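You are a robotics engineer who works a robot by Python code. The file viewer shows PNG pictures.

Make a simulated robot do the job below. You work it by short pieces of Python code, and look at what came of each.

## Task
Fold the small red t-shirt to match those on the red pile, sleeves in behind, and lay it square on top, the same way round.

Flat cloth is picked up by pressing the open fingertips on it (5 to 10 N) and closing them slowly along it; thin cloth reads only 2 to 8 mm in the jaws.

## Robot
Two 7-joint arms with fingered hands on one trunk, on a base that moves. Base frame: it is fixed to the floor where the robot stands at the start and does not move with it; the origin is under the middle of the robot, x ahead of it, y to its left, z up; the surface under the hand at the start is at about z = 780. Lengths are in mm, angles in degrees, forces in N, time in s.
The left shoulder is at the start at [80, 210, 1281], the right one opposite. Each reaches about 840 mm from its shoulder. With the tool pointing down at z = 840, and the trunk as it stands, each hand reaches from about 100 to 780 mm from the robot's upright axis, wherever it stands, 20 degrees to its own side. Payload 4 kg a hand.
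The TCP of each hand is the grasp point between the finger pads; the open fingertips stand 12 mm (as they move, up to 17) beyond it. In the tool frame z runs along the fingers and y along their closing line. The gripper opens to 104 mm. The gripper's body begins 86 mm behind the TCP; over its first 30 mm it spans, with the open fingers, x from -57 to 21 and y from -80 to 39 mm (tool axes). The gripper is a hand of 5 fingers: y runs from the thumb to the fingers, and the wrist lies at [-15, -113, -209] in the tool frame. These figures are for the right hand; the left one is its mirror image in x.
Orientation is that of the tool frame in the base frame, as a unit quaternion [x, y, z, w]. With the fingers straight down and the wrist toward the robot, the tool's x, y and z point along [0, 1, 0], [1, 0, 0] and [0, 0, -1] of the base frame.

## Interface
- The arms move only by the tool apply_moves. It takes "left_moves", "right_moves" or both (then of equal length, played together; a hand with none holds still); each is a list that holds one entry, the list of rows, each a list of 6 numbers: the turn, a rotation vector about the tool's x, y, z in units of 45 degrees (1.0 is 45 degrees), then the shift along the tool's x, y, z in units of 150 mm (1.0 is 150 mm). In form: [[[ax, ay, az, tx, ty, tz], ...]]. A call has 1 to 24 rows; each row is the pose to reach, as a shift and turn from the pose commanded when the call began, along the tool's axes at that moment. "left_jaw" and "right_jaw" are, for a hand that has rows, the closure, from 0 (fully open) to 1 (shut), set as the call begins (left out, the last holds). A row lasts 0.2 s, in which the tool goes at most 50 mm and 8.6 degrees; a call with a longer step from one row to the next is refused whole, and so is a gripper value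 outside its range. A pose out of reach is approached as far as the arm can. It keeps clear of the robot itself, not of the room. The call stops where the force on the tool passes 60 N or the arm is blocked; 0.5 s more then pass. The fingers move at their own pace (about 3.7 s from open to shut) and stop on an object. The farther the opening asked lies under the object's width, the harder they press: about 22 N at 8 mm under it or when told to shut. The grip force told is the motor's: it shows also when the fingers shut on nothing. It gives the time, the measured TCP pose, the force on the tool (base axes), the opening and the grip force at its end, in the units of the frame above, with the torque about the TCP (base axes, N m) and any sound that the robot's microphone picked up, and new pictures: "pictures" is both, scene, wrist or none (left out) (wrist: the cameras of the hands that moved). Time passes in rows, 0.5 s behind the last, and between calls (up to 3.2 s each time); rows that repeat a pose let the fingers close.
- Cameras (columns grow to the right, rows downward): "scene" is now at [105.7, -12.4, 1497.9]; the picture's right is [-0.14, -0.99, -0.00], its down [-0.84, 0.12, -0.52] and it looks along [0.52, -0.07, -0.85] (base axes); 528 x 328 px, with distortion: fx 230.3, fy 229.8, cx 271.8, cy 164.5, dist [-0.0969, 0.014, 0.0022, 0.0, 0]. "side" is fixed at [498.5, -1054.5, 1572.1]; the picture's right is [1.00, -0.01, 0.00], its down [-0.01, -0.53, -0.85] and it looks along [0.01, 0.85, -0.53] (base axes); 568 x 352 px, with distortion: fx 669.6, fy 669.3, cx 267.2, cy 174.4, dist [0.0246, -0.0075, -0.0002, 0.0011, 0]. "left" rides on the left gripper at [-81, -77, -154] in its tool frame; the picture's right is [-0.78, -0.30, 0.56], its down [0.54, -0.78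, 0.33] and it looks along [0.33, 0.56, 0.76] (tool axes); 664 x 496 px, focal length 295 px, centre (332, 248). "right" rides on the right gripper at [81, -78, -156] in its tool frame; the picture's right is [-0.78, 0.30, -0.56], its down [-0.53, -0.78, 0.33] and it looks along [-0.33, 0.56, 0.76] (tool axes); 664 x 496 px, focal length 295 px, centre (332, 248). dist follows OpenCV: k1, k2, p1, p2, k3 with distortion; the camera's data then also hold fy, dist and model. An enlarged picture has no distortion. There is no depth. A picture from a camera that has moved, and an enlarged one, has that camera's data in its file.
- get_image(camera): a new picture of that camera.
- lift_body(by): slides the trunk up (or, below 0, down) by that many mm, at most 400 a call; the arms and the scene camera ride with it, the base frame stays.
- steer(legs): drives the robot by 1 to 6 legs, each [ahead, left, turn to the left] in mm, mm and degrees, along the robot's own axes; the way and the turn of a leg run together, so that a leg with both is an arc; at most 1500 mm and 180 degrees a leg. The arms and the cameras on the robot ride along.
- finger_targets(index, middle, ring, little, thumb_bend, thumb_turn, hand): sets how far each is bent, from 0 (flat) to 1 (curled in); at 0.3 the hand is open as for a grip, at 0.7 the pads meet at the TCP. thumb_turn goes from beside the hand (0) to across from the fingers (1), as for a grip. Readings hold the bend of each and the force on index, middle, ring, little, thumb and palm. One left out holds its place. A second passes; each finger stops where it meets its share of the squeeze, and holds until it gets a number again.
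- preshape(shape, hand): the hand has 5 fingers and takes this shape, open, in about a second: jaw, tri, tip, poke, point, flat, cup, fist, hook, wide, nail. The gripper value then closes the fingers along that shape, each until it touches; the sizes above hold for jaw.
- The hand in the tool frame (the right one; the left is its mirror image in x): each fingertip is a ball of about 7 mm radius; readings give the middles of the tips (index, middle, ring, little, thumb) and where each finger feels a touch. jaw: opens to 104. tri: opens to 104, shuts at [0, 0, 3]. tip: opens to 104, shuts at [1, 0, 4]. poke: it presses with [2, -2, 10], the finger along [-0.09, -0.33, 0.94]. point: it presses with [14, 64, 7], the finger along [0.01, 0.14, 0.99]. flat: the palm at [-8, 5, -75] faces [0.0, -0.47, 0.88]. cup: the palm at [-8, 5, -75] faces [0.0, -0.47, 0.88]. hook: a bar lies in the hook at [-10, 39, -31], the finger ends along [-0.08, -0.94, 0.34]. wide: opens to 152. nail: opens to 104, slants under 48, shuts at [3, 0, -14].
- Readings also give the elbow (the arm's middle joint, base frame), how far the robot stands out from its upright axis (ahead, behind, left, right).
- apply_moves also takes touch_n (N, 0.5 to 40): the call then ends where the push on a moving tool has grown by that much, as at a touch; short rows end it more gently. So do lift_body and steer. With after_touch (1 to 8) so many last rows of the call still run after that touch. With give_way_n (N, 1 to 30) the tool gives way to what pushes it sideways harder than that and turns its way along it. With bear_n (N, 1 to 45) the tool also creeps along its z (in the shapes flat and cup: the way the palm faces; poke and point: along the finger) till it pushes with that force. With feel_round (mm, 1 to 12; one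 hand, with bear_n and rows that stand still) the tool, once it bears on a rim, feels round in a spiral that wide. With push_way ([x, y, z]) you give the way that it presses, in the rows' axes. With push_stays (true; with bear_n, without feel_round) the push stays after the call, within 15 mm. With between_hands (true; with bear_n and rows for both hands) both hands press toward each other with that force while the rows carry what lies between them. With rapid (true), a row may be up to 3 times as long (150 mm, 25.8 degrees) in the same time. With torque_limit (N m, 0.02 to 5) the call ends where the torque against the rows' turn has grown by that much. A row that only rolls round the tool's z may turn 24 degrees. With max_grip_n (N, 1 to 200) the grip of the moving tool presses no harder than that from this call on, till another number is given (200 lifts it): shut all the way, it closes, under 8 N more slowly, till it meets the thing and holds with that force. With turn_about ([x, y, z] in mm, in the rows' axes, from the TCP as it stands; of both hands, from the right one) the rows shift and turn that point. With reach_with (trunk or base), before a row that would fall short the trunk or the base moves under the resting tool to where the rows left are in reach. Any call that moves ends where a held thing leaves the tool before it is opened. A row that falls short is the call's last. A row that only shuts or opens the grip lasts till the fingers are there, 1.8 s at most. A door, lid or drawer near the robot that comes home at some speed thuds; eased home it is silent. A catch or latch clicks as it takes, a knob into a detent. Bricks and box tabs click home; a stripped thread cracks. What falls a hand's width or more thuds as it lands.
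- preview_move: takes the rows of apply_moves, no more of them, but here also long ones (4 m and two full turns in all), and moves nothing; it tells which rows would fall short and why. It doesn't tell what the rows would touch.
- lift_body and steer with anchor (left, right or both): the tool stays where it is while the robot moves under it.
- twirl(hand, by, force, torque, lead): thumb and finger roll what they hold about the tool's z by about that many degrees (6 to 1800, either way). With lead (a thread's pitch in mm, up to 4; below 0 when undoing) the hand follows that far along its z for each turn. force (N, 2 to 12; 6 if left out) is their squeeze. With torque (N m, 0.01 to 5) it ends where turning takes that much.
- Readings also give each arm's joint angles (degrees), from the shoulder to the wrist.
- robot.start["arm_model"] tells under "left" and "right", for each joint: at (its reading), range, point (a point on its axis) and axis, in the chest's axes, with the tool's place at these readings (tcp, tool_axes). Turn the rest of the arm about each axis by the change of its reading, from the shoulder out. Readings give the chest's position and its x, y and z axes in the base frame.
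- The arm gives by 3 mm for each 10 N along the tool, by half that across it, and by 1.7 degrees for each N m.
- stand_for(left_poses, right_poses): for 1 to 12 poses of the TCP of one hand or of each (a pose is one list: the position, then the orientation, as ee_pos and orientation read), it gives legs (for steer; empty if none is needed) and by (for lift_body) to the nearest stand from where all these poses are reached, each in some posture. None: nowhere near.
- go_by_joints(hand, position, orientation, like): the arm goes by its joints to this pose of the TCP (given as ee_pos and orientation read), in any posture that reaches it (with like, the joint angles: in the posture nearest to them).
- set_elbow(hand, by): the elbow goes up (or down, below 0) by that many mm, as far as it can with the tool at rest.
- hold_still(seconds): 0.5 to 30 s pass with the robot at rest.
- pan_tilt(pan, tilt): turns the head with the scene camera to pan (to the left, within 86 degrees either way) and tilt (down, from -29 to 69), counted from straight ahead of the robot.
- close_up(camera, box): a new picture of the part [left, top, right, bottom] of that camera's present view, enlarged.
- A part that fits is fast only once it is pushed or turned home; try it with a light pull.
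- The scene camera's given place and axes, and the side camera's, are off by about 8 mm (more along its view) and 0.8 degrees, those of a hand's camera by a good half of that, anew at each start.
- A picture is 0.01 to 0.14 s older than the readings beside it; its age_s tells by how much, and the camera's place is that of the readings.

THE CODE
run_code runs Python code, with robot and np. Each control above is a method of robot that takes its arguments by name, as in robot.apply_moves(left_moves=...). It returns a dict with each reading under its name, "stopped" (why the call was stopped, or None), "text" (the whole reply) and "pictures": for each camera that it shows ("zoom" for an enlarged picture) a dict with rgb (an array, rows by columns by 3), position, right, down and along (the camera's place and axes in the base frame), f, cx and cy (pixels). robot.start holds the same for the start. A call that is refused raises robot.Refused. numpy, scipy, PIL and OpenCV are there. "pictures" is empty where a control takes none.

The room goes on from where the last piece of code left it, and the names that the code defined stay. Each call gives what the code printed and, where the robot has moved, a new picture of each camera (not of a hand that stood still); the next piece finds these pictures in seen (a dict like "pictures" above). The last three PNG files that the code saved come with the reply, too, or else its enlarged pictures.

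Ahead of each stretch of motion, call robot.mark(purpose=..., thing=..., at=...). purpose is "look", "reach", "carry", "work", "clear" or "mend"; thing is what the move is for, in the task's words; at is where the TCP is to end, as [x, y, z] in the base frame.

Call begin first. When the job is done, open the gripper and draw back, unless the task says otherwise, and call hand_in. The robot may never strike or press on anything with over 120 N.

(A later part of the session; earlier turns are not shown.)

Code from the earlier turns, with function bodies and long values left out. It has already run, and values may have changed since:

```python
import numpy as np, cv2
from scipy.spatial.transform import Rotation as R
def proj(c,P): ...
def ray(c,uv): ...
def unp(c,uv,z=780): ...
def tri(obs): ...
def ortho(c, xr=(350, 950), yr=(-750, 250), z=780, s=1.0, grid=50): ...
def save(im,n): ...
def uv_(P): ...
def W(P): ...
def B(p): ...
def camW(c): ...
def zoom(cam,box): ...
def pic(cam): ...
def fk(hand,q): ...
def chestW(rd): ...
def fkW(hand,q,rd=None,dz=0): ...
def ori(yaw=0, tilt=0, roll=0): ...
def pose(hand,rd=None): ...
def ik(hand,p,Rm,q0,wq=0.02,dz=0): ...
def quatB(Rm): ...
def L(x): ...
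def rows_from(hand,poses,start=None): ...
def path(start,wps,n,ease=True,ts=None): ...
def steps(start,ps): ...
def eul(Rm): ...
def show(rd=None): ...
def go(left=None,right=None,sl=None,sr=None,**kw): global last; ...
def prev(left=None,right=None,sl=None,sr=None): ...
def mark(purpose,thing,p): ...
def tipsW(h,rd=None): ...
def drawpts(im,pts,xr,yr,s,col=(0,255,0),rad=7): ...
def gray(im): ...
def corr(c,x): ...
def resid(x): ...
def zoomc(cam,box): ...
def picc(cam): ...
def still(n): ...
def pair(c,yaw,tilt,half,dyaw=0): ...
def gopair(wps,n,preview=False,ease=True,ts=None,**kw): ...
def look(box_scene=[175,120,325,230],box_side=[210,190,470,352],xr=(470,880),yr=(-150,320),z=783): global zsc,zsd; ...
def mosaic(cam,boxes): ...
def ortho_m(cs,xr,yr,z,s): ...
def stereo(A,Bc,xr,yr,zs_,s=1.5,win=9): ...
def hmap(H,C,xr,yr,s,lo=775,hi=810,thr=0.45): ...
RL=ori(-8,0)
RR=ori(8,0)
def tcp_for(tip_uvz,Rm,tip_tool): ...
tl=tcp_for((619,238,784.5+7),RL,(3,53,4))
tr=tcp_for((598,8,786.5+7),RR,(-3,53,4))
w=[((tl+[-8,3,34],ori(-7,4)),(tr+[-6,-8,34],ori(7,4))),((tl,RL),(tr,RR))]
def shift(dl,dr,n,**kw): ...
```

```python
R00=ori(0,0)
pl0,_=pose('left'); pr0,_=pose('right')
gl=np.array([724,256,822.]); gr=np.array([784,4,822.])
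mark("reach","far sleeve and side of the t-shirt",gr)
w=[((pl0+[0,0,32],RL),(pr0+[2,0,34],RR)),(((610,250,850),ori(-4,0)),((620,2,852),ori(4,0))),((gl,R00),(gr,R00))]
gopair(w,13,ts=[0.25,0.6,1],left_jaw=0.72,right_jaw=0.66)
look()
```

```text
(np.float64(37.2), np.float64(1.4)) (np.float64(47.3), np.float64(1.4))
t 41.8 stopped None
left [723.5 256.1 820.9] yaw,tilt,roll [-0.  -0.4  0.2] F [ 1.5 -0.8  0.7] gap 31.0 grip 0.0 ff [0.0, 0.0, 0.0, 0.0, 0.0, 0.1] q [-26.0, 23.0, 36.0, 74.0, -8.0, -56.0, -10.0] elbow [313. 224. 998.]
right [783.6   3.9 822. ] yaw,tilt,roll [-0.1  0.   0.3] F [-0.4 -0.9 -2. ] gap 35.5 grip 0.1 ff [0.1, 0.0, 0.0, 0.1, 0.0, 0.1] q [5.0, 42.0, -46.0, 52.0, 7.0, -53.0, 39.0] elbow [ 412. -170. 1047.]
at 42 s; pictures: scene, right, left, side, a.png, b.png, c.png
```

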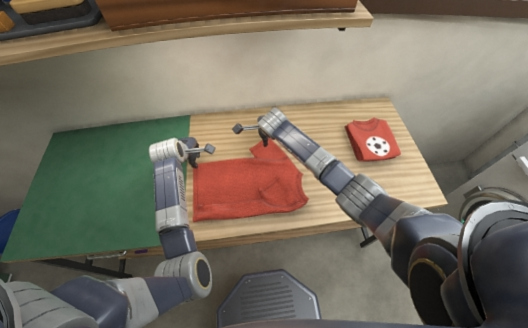

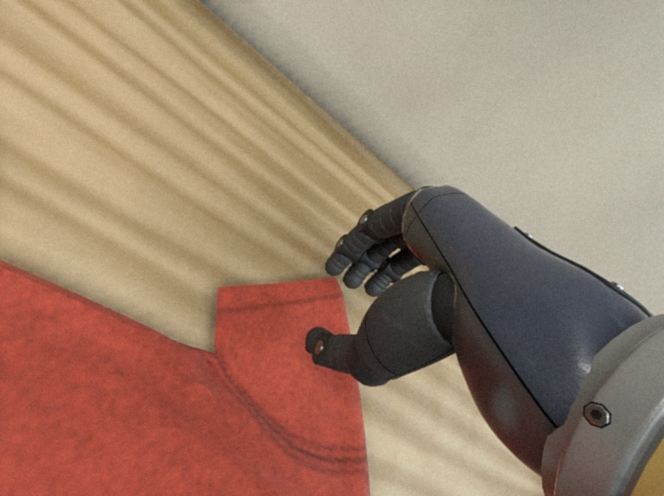

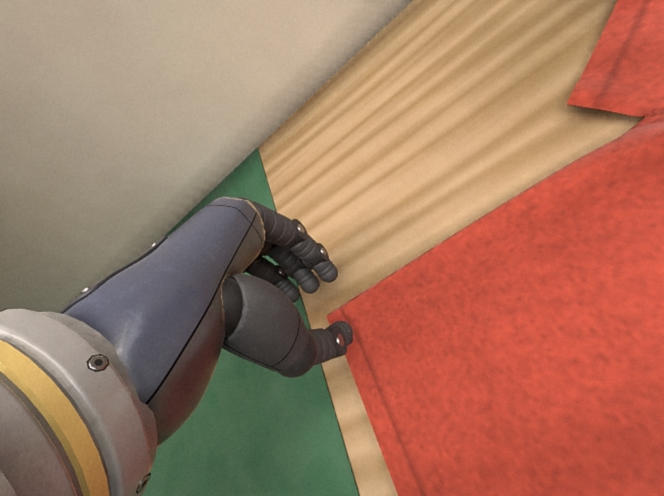

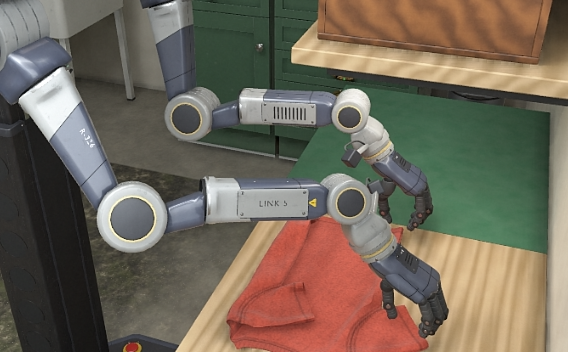

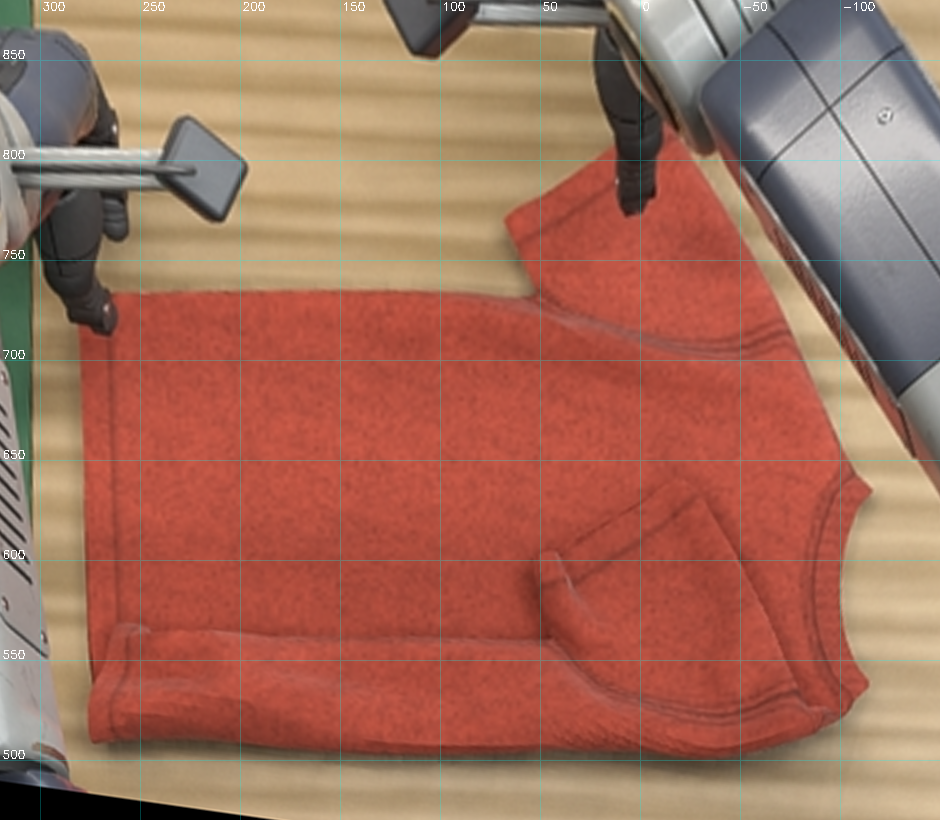

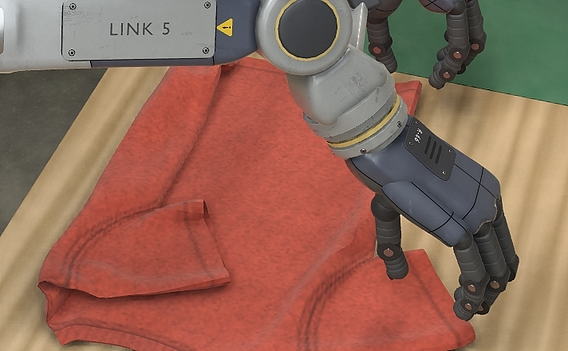

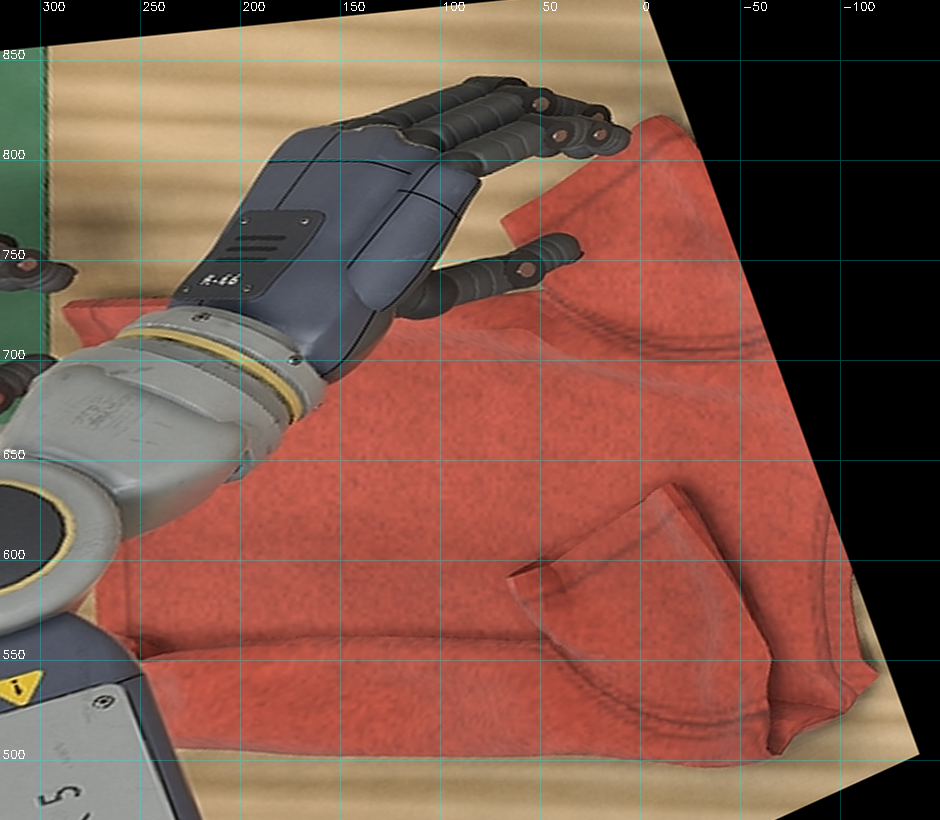

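```python
xr,yr=(640,860),(-120,320)
a=drawpts(ortho(picc('left'),xr,yr,z=783,s=2.2),tipsW('left'),xr,yr,2.2)
b=drawpts(ortho(picc('right'),xr,yr,z=782,s=2.2),tipsW('right'),xr,yr,2.2)
save(np.vstack([a,b]),'a.png')
print(np.round(tipsW('left'),1),np.round(tipsW('right'),1))
```

```text
[[744.  250.6 816.5]
 [746.1 267.4 816.9]
 [745.4 283.6 821.3]
 [748.  299.  833.5]
 [700.9 256.1 818.2]] [[808.9   9.8 817.8]
 [807.2  -7.4 818.1]
 [808.7 -22.5 821.9]
 [810.4 -38.7 833.8]
 [758.    3.3 818.9]]
at 42 s; pictures: a.png
```

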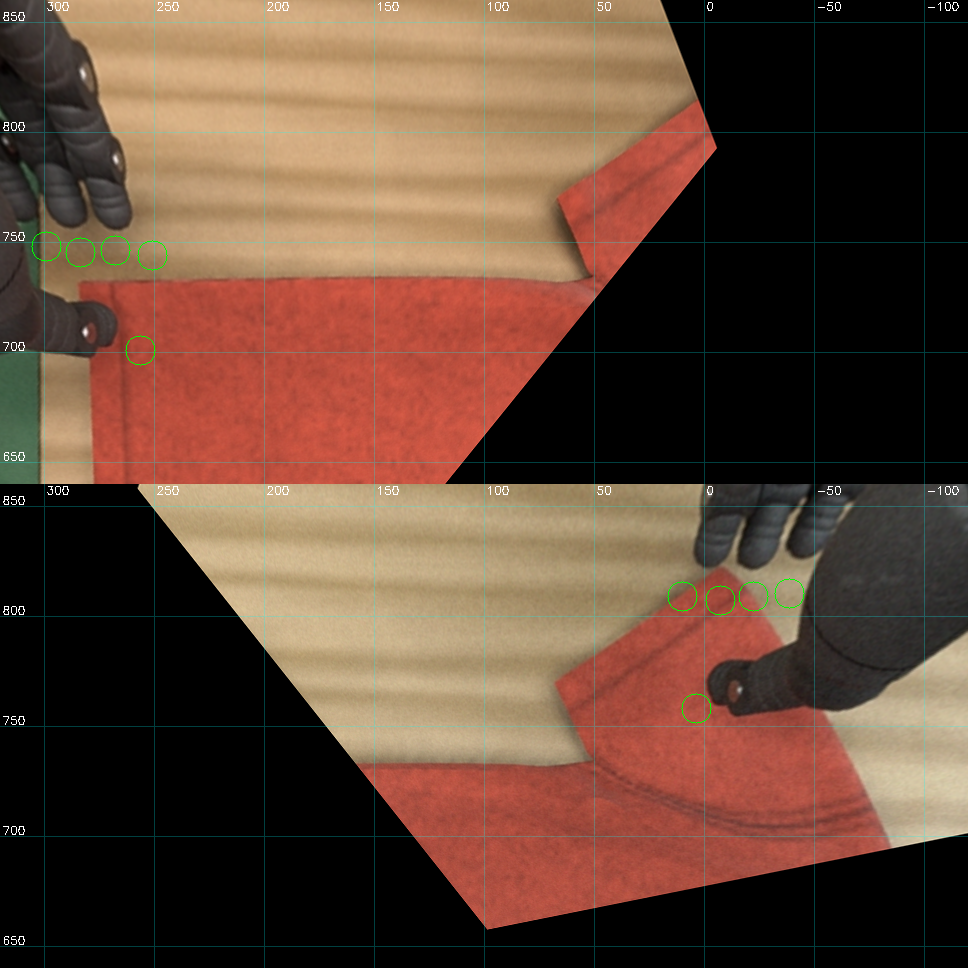

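```python
gl=np.array([725,257,794.]); gr=np.array([784,-1,794.])
mark("reach","far sleeve and side of the t-shirt",gr)
gopair([((gl,R00),(gr,R00))],3)
mark("work","far sleeve and side of the t-shirt",gr-[12,0,0])
last=robot.apply_moves(left_moves=still(4),right_moves=still(4),bear_n=7); show()
rl=[[0,0,0,0,-min(i,6)/6*11/150,0] for i in range(1,10)]; rr=[[0,0,0,0,-min(i,7)/7*13/150,0] for i in range(1,10)]
last=robot.apply_moves(left_moves=[rl],right_moves=[rr],bear_n=7,left_jaw=1,right_jaw=1); show()
zoom('left',[250,220,430,355]);zoom('right',[240,230,420,365]);zoom('side',[330,200,490,352])
```

```text
(np.float64(11.0), np.float64(0.2)) (np.float64(11.6), np.float64(0.1))
t 43.0 stopped None
left [725.4 256.6 793.5] yaw,tilt,roll [-0.  -0.   0.2] F [0.1 0.6 2.1] gap 31.0 grip 0.1 ff [0.0, 0.0, 0.0, 0.0, 0.1, 0.1] q [-25.0, 23.0, 36.0, 69.0, -7.0, -51.0, -10.0] elbow [312. 227. 997.]
right [784.5  -1.  793.7] yaw,tilt,roll [-0.   0.  -0.2] F [-1.1 -1.4  1.3] gap 35.8 grip 0.1 ff [0.0, 0.0, 0.0, 0.0, 0.0, 0.0] q [4.0, 41.0, -46.0, 46.0, 6.0, -48.0, 39.0] elbow [ 412. -165. 1046.]
t 44.1 stopped None
left [725.6 256.4 793.6] yaw,tilt,roll [ 0.1 -0.   0.2] F [-0.1  0.4  7.4] gap 28.4 grip 0.0 ff [0.0, 0.0, 0.1, 0.0, 0.1, 0.0] q [-25.0, 23.0, 36.0, 68.0, -7.0, -51.0, -10.0] elbow [314. 226. 998.]
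right [784.9  -1.8 793.6] yaw,tilt,roll [-0.1  0.3 -0.1] F [-0.1 -1.   7.1] gap 34.6 grip 0.0 ff [0.0, 0.0, 0.0, 0.1, 0.0, 0.0] q [3.0, 41.0, -46.0, 46.0, 6.0, -47.0, 40.0] elbow [ 412. -165. 1046.]
t 46.3 stopped None
left [715.7 256.9 794.4] yaw,tilt,roll [0.1 0.4 0.2] F [-0.2 -0.2  6.7] gap 0.0 grip 22.1 ff [0.0, 2.1, 0.0, 0.1, 0.0, 0.0] q [-26.0, 20.0, 36.0, 71.0, -6.0, -51.0, -9.0] elbow [301. 230. 994.]
right [ 7.721e+02 -3.000e-01  7.934e+02] yaw,tilt,roll [-0.   0.1 -0.2] F [ 0.4 -3.5  7.8] gap 0.0 grip 22.1 ff [0.0, 0.1, 0.0, 0.0, 0.0, 0.0] q [5.0, 39.0, -47.0, 50.0, 4.0, -49.0, 40.0] elbow [ 401. -169. 1038.]
at 47 s; pictures: scene, right, left, side, 077_zoom.png, 078_zoom.png, 079_zoom.png
```

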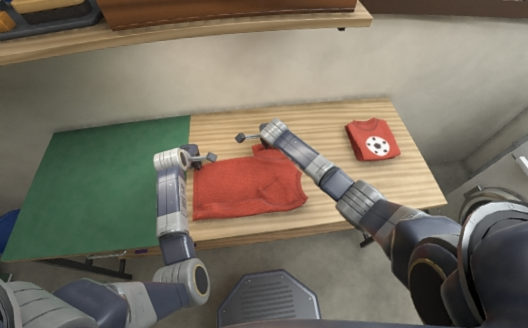

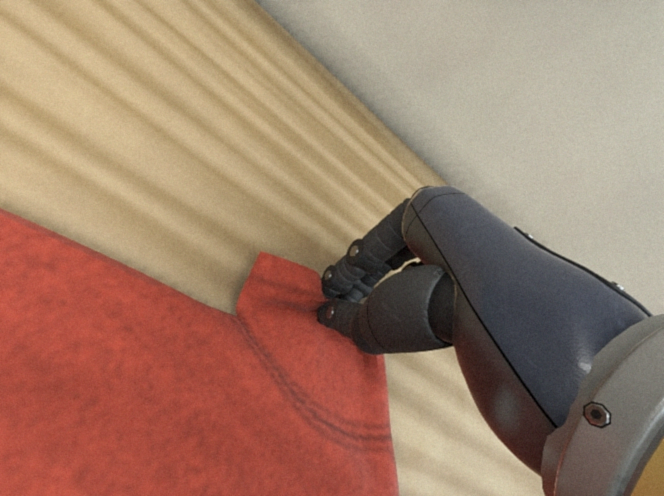

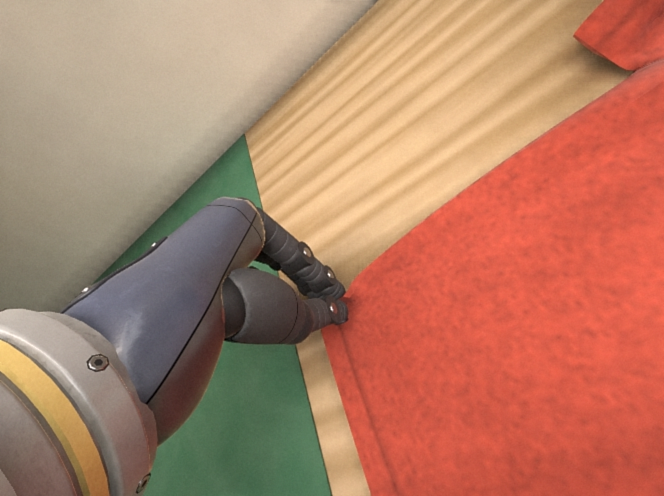

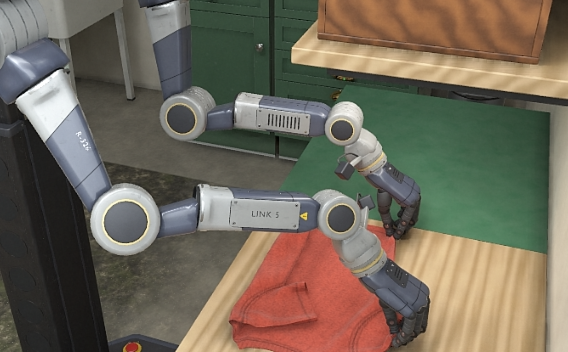

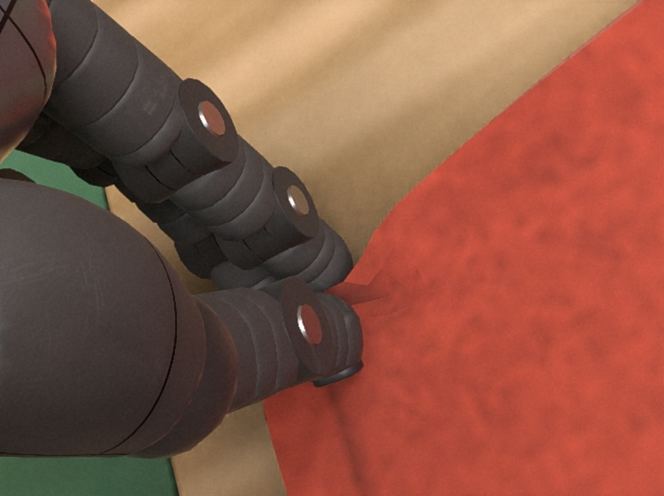

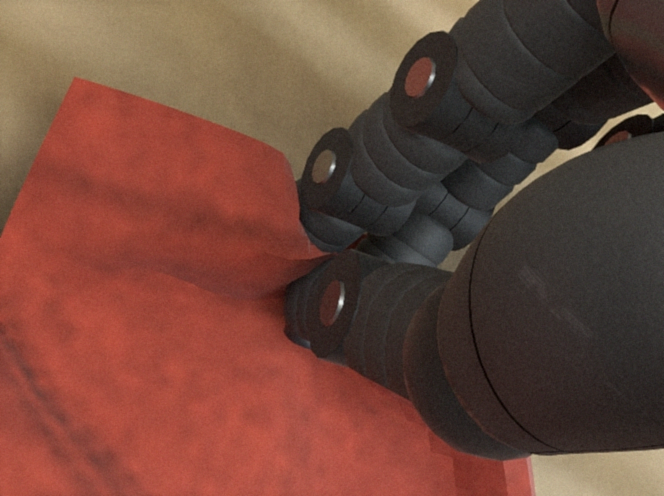

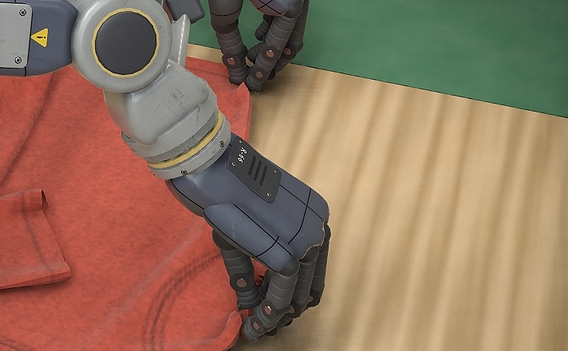

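```python
w=[]
for a_ in (35,70,105,135,160):
    c_,s_=np.cos(np.radians(a_)),np.sin(np.radians(a_)); f=a_/160
    w.append((((674+42*c_+2*f,257,795+42*s_+2*f),ori(0,38*f)),((674+98*c_+2*f,0,795+92*s_+2*f),ori(0,38*f))))
print([np.round(x[0][0]) for x in w],[np.round(x[1][0]) for x in w])
mark("work","far sleeve and side of the t-shirt",w[-1][1][0])
gopair(w,16,ts=[35/160,70/160,105/160,135/160,1])
look()
```

```text
[array([709., 257., 820.]), array([689., 257., 835.]), array([664., 257., 837.]), array([646., 257., 826.]), array([637., 257., 811.])] [array([755.,   0., 848.]), array([708.,   0., 882.]), array([650.,   0., 885.]), array([606.,   0., 862.]), array([584.,   0., 828.])]
(np.float64(9.3), np.float64(3.0)) (np.float64(21.6), np.float64(3.0))
t 51.4 stopped None
left [635.9 256.1 807.3] yaw,tilt,roll [-0.  38.1 -0.2] F [ 1.5 -1.8  3.9] gap 0.0 grip 22.1 ff [0.0, 0.0, 0.0, 0.1, 0.0, 0.0] q [32.0, -17.0, -23.0, 83.0, -53.0, 10.0, 44.0] elbow [135. 232. 999.]
right [583.5  -2.4 825.1] yaw,tilt,roll [ 0.1 37.6 -0.1] F [-1.   0.4  0.1] gap 0.0 grip 22.5 ff [0.0, 0.1, 0.1, 0.0, 0.0, 0.0] q [3.0, -20.0, -27.0, 88.0, -106.0, -25.0, 104.0] elbow [ 105. -143. 1006.]
at 52 s; pictures: scene, right, left, side, a.png, b.png, c.png
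```

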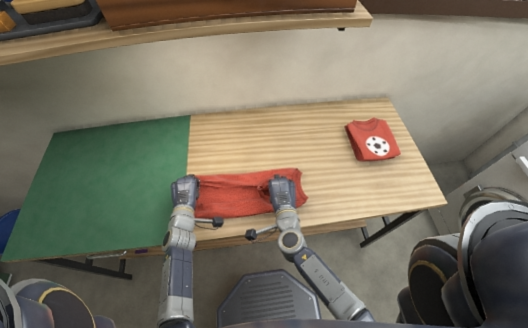

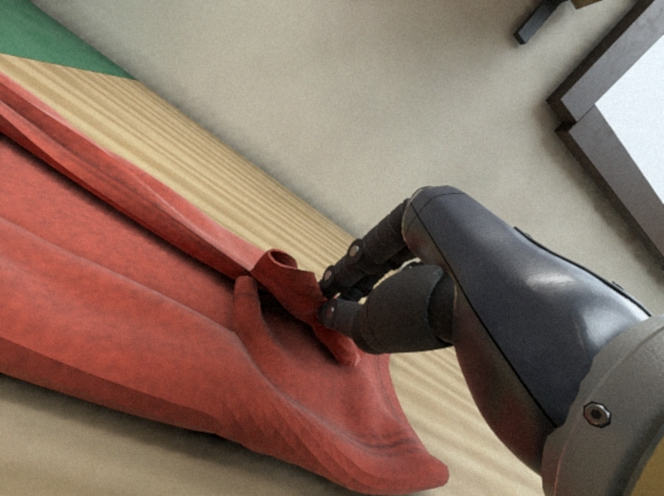

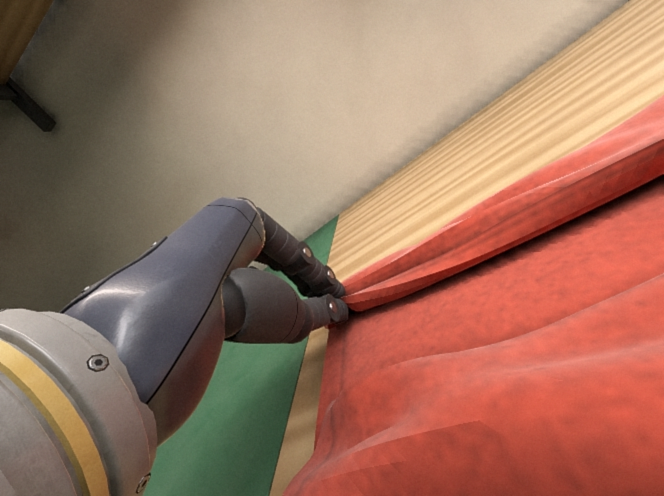

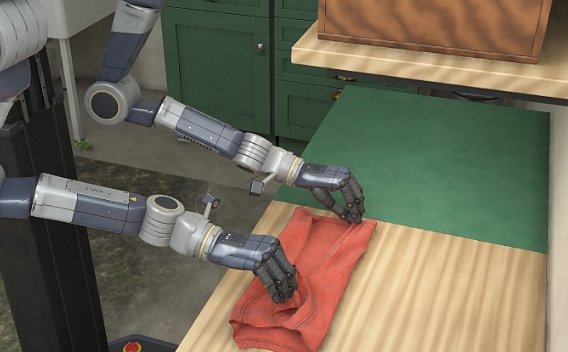

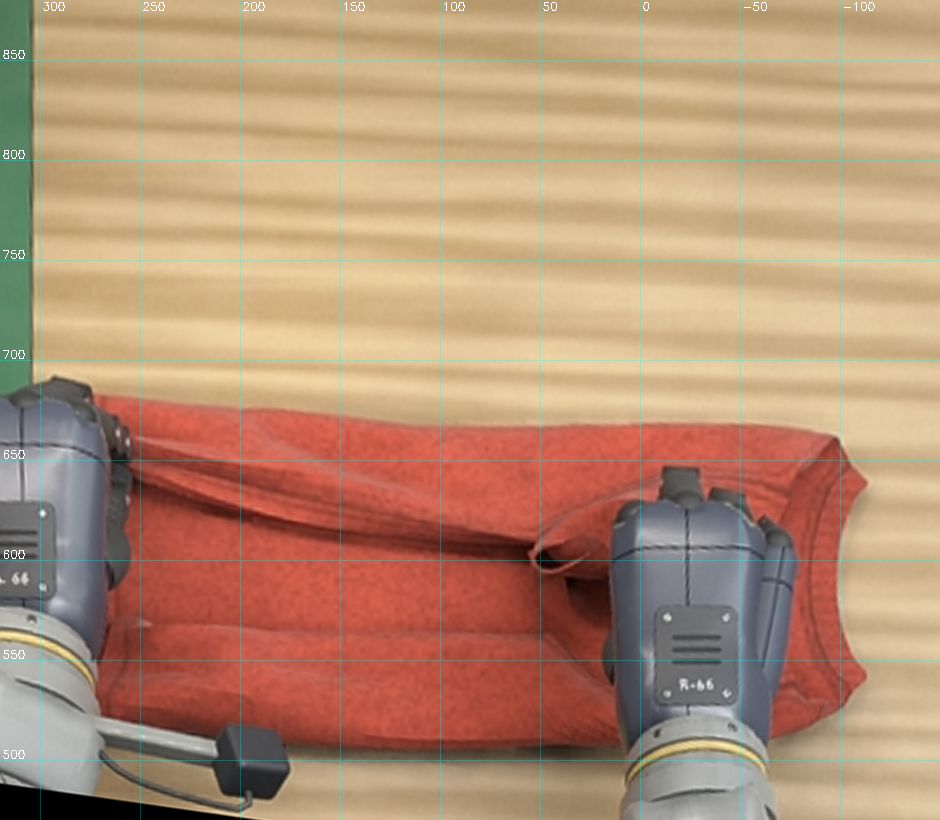

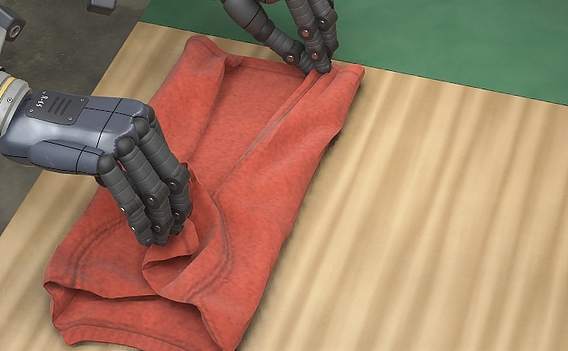

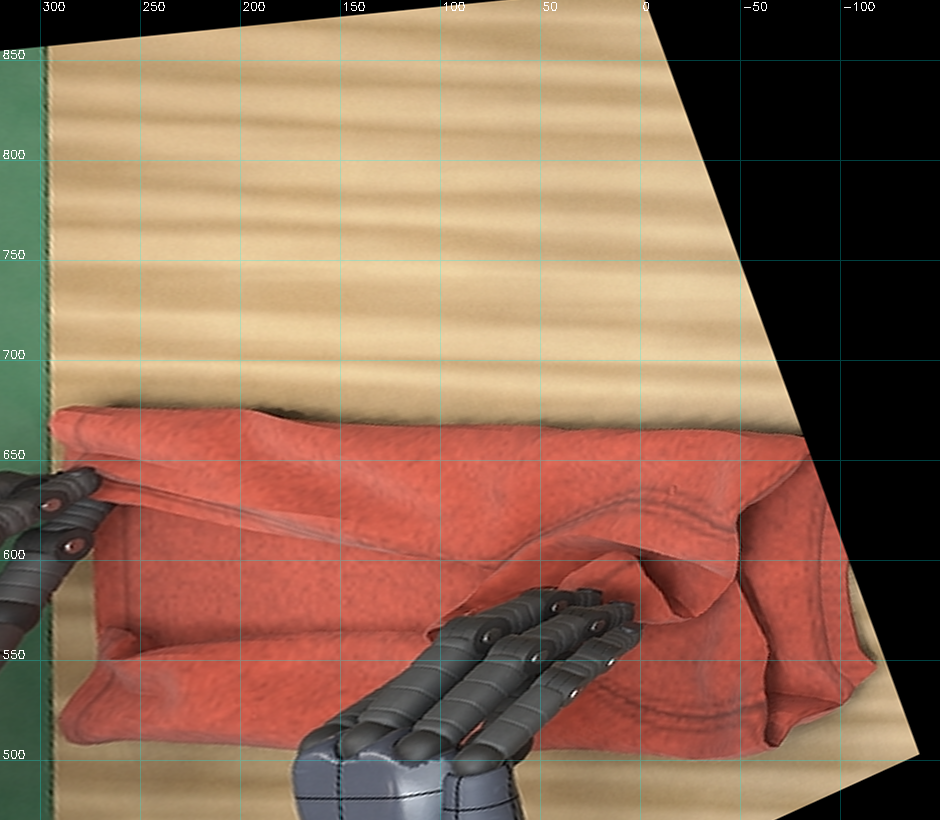

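```python
zoom('right',[200,210,420,375]);zoom('left',[280,220,480,370]);zoom('side',[225,250,365,352])
print(np.round(tipsW('left'),1),np.round(tipsW('right'),1))
```

```text
[[643.8 250.4 807.3]
 [640.1 263.7 805.1]
 [636.1 284.3 806.5]
 [630.1 299.3 817.8]
 [633.1 254.2 799.3]] [[588.1   4.7 823.6]
 [589.1 -13.1 824.5]
 [583.6 -29.4 825. ]
 [577.5 -44.8 836.5]
 [579.2  -3.2 819. ]]
at 56 s; pictures: 085_zoom.png, 086_zoom.png, 087_zoom.png
```

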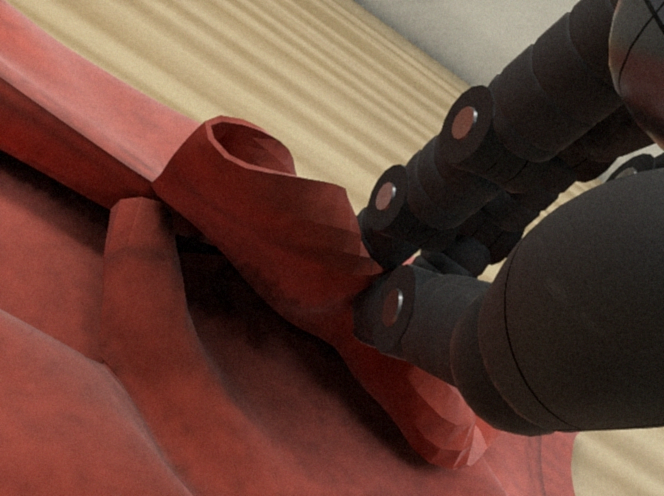

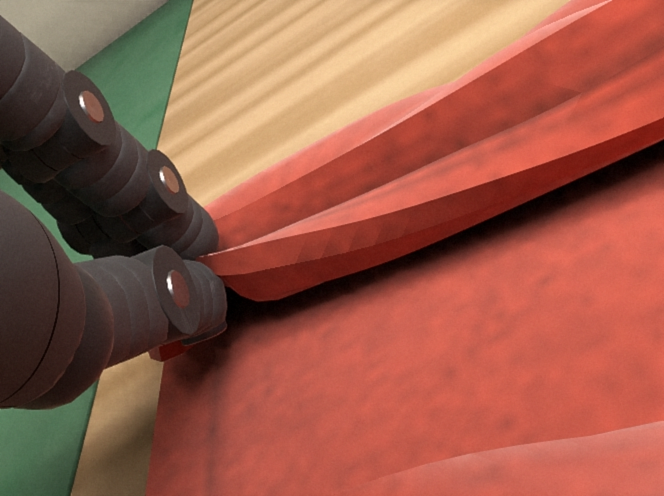

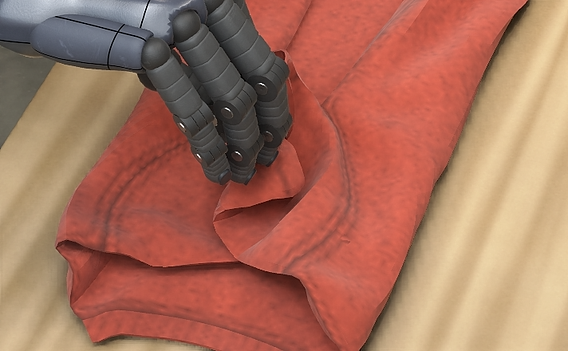

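```python
mark("clear","far sleeve and side of the t-shirt",(560,-2,838))
w=[(((633,257,808),ori(0,30)),((581,-2,822),ori(0,30))),(((618,257,814),ori(0,14)),((566,-2,826),ori(0,14))),(((606,257,834),ori(0,5)),((556,-2,842),ori(0,5)))]
gopair(w,9,ts=[0.35,0.7,1],ease=False,left_jaw=0.62,right_jaw=0.62)
look(xr=(470,720))
```

```text
(np.float64(10.4), np.float64(5.6)) (np.float64(8.4), np.float64(5.6))
t 58.0 stopped None
left [605.5 257.7 833.9] yaw,tilt,roll [-0.1  4.7 -0. ] F [ 1.3 -1.8  0. ] gap 40.3 grip 0.1 ff [0.1, 0.1, 0.0, 0.0, 0.0, 0.1] q [-58.0, -9.0, 50.0, 101.0, -1.0, -54.0, 12.0] elbow [182. 325. 987.]
right [ 5.553e+02 -8.000e-01  8.420e+02] yaw,tilt,roll [0.  5.4 0.2] F [-0.2 -1.9 -2.6] gap 38.7 grip 0.0 ff [0.1, 0.0, 0.0, 0.1, 0.0, 0.0] q [9.0, -11.0, -35.0, 105.0, -26.0, -58.0, 30.0] elbow [ 151. -140.  989.]
at 58 s; pictures: scene, right, left, side, a.png, b.png, c.png
```

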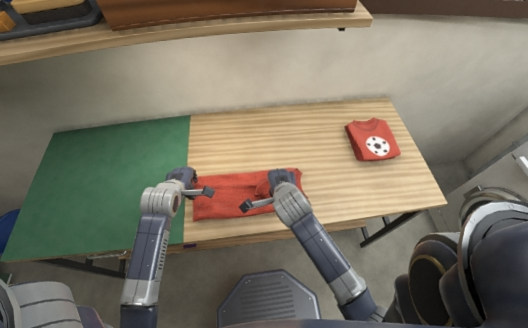

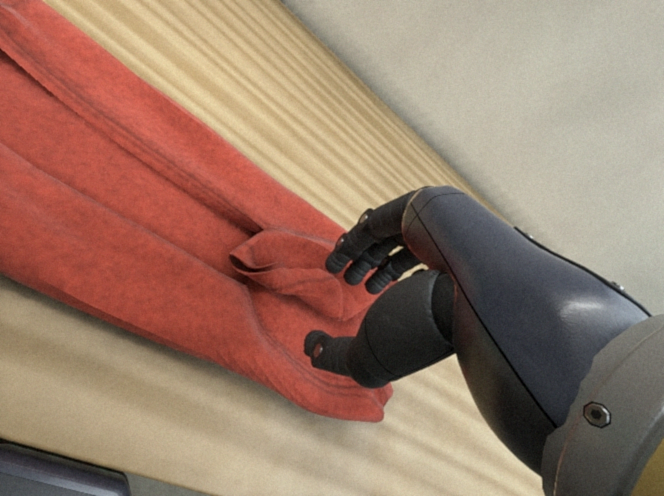

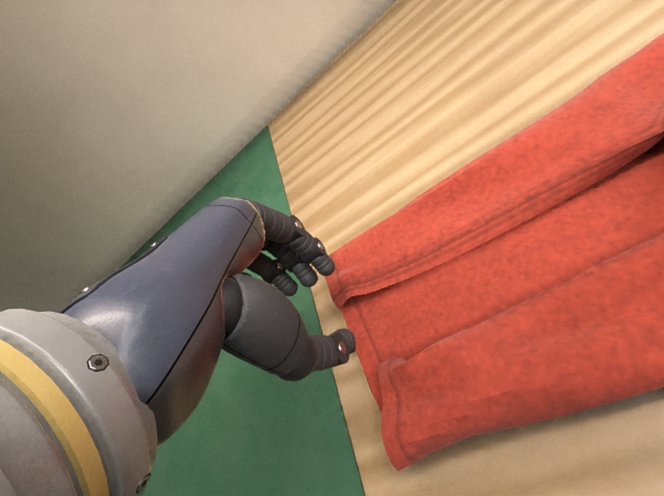

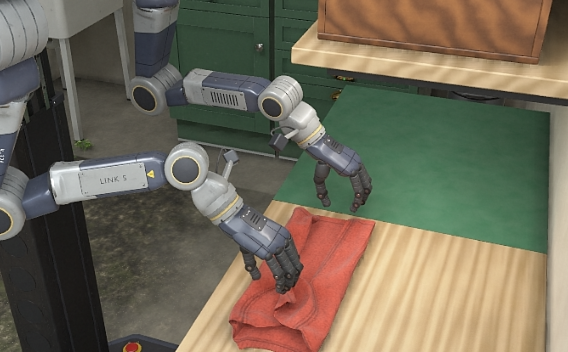

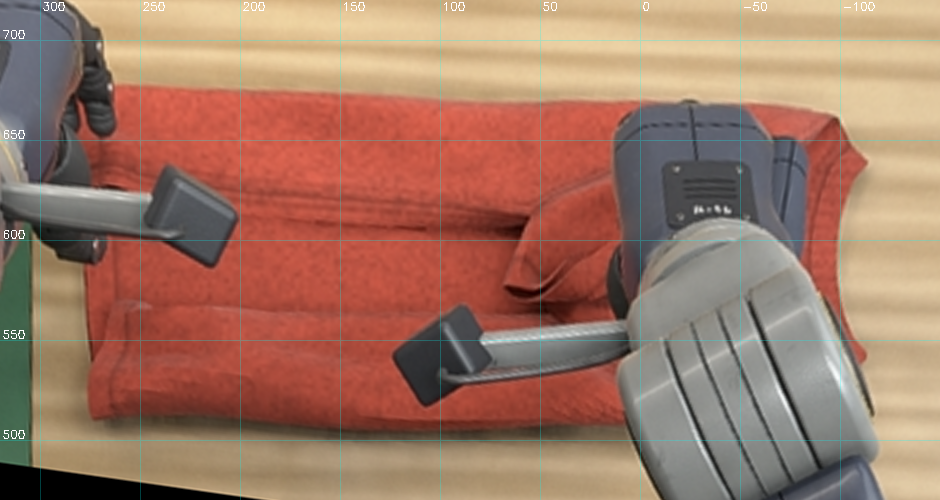

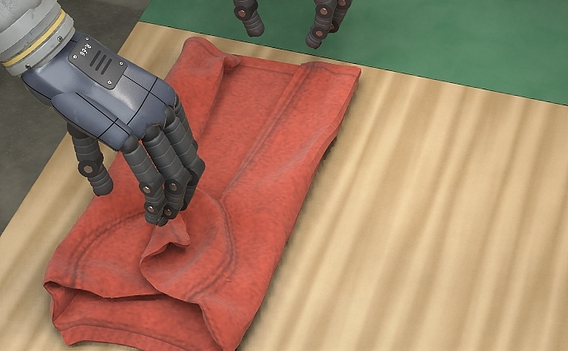

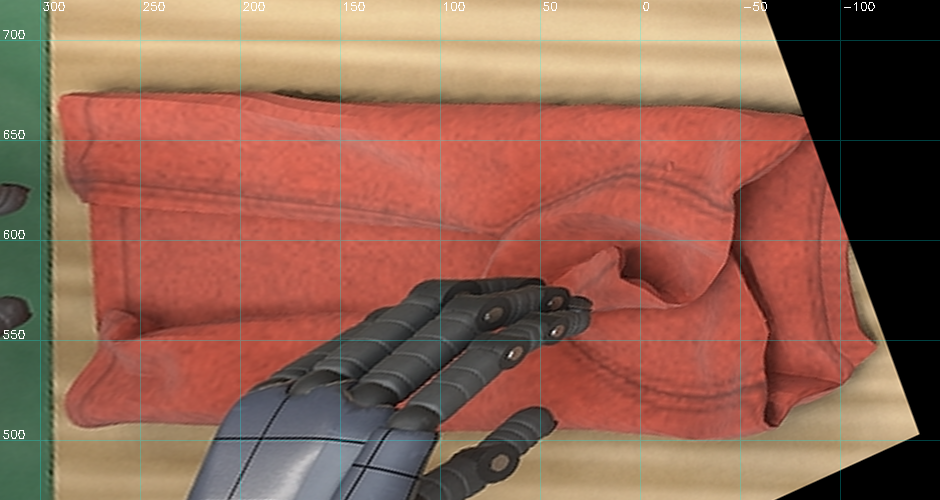

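```python
def segd(a,b,c,d):
    t=np.linspace(0,1,12)[:,None]; P=a+(b-a)*t; Q=c+(d-c)*t
    return np.linalg.norm(P[:,None]-Q[None],axis=-1).min()
def caps(h,q,dz=0):
    p,Rm,pts=fkW(h,q,dz=dz); m=np.array([1,1,1.]) if h=='right' else np.array([-1,1,1.])
    T=lambda v:p+Rm@(np.array(v,float)*m)
    return {'upper':(pts[1],pts[3],52),'fore':(pts[3],pts[5],42),'wrist':(pts[5],T([-15,-45,-125]),42),'hand':(T([-15,-45,-125]),T([-17,15,-70]),40),'fing':(T([-17,25,-60]),T([-10,15,-5]),25),'thumb':(T([0,-45,-90]),T([0,-18,0]),14),'cam':(T([81,-78,-156]),T([88,-88,-172]),24)}
def clear(ql,qr,dz=0):
    A=caps('left',ql,dz);Bq=caps('right',qr,dz)
    d=[(round(segd(a[0],a[1],b[0],b[1])-a[2]-b[2]),ka,kb) for ka,a in A.items() for kb,b in Bq.items()]
    return min(d)
def shelf(h,q,dz=0):
    best=1e9
    for k,(a,b,r_) in caps(h,q,dz).items():
        for t in np.linspace(0,1,8):
            P=a+(b-a)*t; dd=np.linalg.norm([max(633-P[0],0),max(-185-P[1],0),max(1295-P[2],0)])-r_; best=min(best,dd)
    return round(best)
def rotu(a): return R.from_euler('x',a,degrees=True).as_matrix()
def sim(wps,ql=None,qr=None,dz=0,n=4,verbose=True):
    ql=np.array(last['left_joint angles'] if ql is None else ql,float); qr=np.array(last['right_joint angles'] if qr is None else qr,float)
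    for wl,wr in wps:
        sl=fkW('left',ql,dz=dz)[:2]; sr=fkW('right',qr,dz=dz)[:2]; mc=(1e9,)
        for a,b in zip(path(sl,[wl],n,False),path(sr,[wr],n,False)):
            ql,el=ik('left',a[0],a[1],ql,dz=dz); qr,er=ik('right',b[0],b[1],qr,dz=dz); mc=min(mc,clear(ql,qr,dz))
        if verbose: print('L',np.round(ql).astype(int),round(el),'R',np.round(qr).astype(int),round(er),'clear',mc,'shelf',shelf('left',ql,dz),shelf('right',qr,dz))
    return ql,qr
print('A: left near, right far')
for dz in (0,-120):
  print(dz)
  sim([(((532,262,797),ori(25)),((650,268,797),ori(100))),(((532,90,975),rotu(25)@ori(25)),((650,90,975),rotu(25)@ori(100))),(((532,-75,820),rotu(35)@ori(25)),((650,-75,820),rotu(35)@ori(100))),(((530,70,800),ori(30)),((648,75,800),ori(105)))],dz=dz,n=6)
print('B: left far, right near')
sim([(((650,268,797),ori(-80)),((532,268,797),ori(80))),(((650,90,975),rotu(15)@ori(-80)),((532,90,975),rotu(15)@ori(80))),(((650,-75,820),rotu(25)@ori(-80)),((532,-75,820),rotu(25)@ori(80)))],n=6)
zr_=zoomc('right',[215,200,395,335]); zs_=zoomc('side',[240,260,360,335])
```

```text
A: left near, right far
0
L [-55 -18  29 103 -23 -66  59] 0 R [-33  62 -25   2  67 -54 -89] 10 clear (-27, 'cam', 'cam') shelf 315 194
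L [ -67   25   12   91  -63 -113   45] 0 R [  6  40 -19  64  74 -91 -82] 0 clear (-12, 'cam', 'fore') shelf 210 135
L [-69  59  12   2 -61 -95  93] 20 R [  19   51  -16    6   77  -98 -135] 0 clear (-46, 'fore', 'fore') shelf 318 246
L [-70   9  21  83 -40 -85  81] 0 R [ -2  42 -29  40  58 -78 -92] 0 clear (-25, 'fore', 'upper') shelf 312 233
-120
L [-58 -11  38 122 -20 -87  43] 0 R [-25  61 -32  31  61 -70 -66] 0 clear (-27, 'cam', 'cam') shelf 315 247
L [ -74   42   22   97  -81 -115   22] 0 R [  6  50 -19  72  78 -97 -65] 0 clear (28, 'cam', 'fore') shelf 210 135
L [ -74   58   24   27  -75 -107   72] 0 R [  24   41  -15   47   80 -108 -105] 0 clear (-54, 'cam', 'fore') shelf 346 336
L [-82  18  36  99 -47 -99  62] 0 R [  2  46 -30  59  58 -93 -77] 0 clear (-55, 'cam', 'fore') shelf 312 244
B: left far, right near
L [  -9   34   44   56   12  -94 -107] 0 R [-19  33 -46  59  41 -50 -30] 0 clear (12, 'upper', 'cam') shelf 245 266
L [ -37   46   32   76   -3 -107  -70] 0 R [ 18  17 -35 104  55 -87 -47] 0 clear (18, 'upper', 'cam') shelf 46 140
L [-43  59  24  19 -14 -65 -48] 0 R [ 40  10 -20  73  63 -98 -99] 0 clear (34, 'cam', 'hand') shelf 188 318
at 58 s; pictures: 092_zoom.png, 093_zoom.png
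```

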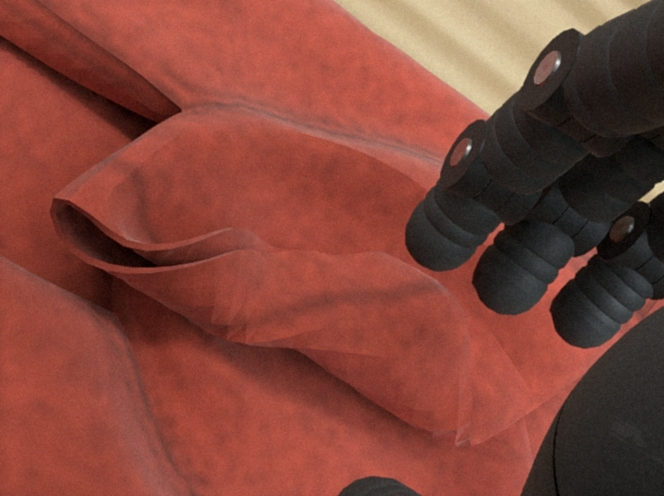

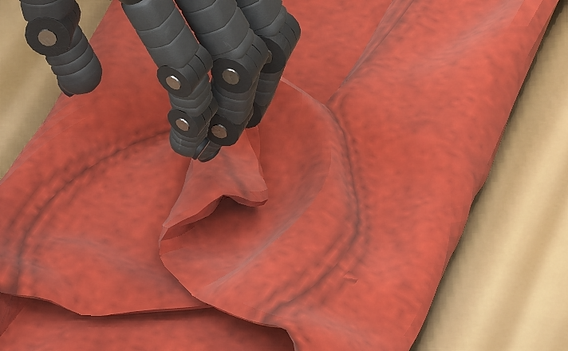

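```python
print(tri([(zr_,(448,290)),(zs_,(266,200))])); print(tri([(zr_,(462,442)),(zs_,(160,243))])); print(tri([(zr_,(185,108)),(zs_,(330,105))]))
xr,yr=(490,690),(-120,120)
H,C=stereo([zoomc('right',[200,190,440,430])],[zoomc('side',[220,250,380,352])],xr,yr,np.arange(775,825,1.),win=7)
save(hmap(H,C,xr,yr,1.5,hi=820),'a.png')
save(ortho(zoomc('right',[200,190,440,430]),xr,yr,z=800,s=3,grid=25),'b.png')
```

```text
(array([601.59619435, -13.5942416 , 805.00193916]), [array([ -0.9, -16.7]), array([-9.8,  4.1])])
(array([572.48055714, -34.12126756, 795.15241189]), [array([-0.2, -2.3]), array([-1.3,  0.4])])
(array([607.57803994,  54.35126667, 796.40290047]), [array([-0.2, -3.1]), array([-1.4,  1. ])])
at 58 s; pictures: a.png, b.png
```

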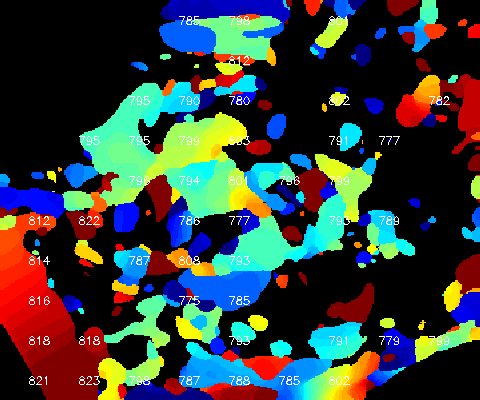

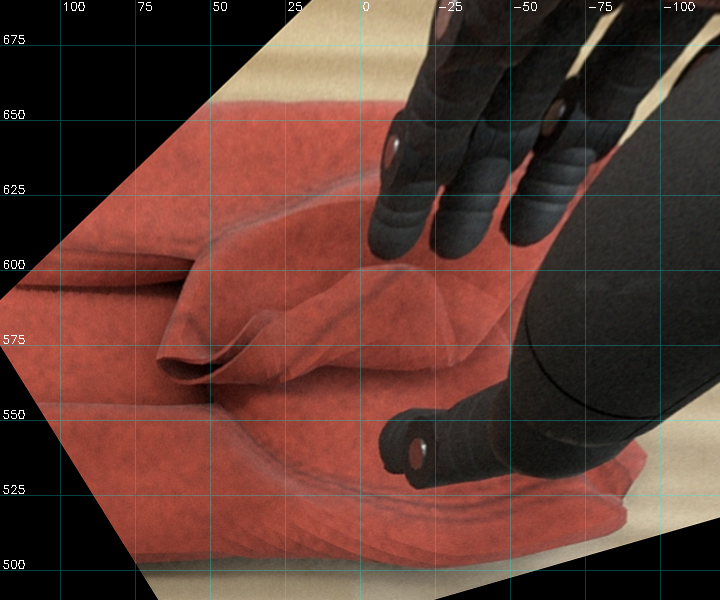

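```python
Rs=ori(0,-16); tip=(-3,27,4)
a0=tcp_for((612,-6,812+7),Rs,tip); a1=tcp_for((611,-6,797+7),Rs,tip); a2=tcp_for((570,-6,798+7),Rs,tip); a3=tcp_for((538,-6,801+7),Rs,tip); a4=tcp_for((532,-6,830+7),ori(0,-10),tip)
pr=path(pose('right'),[(a0,ori(0,-12)),(a1,Rs),(a2,Rs),(a3,Rs),(a4,ori(0,-10))],15,ease=False,ts=[3/15,5/15,9/15,13/15,1]); print(steps(pose('right'),pr))
mark("work","sleeve of the t-shirt",a4)
go(right=pr)
look(xr=(470,720))
```

```text
(np.float64(17.3), np.float64(7.5))
t 61.5 stopped None
left [605.6 257.7 834.1] yaw,tilt,roll [-0.1  4.9  0. ] F [ 1.6 -1.7  0. ] gap 40.3 grip 0.1 ff [0.1, 0.0, 0.0, 0.0, 0.1, 0.0] q [-58.0, -9.0, 50.0, 101.0, -1.0, -54.0, 12.0] elbow [182. 325. 987.]
right [506.5  -3.5 846.4] yaw,tilt,roll [ -0.  -10.1  -0.1] F [-1.7 -3.1 -2.6] gap 38.7 grip 0.0 ff [0.1, 0.0, 0.0, 0.0, 0.0, 0.0] q [8.0, -7.0, -35.0, 109.0, -16.0, -79.0, 26.0] elbow [ 172. -144.  985.]
at 61 s; pictures: scene, right, side, a.png, b.png, c.png
```

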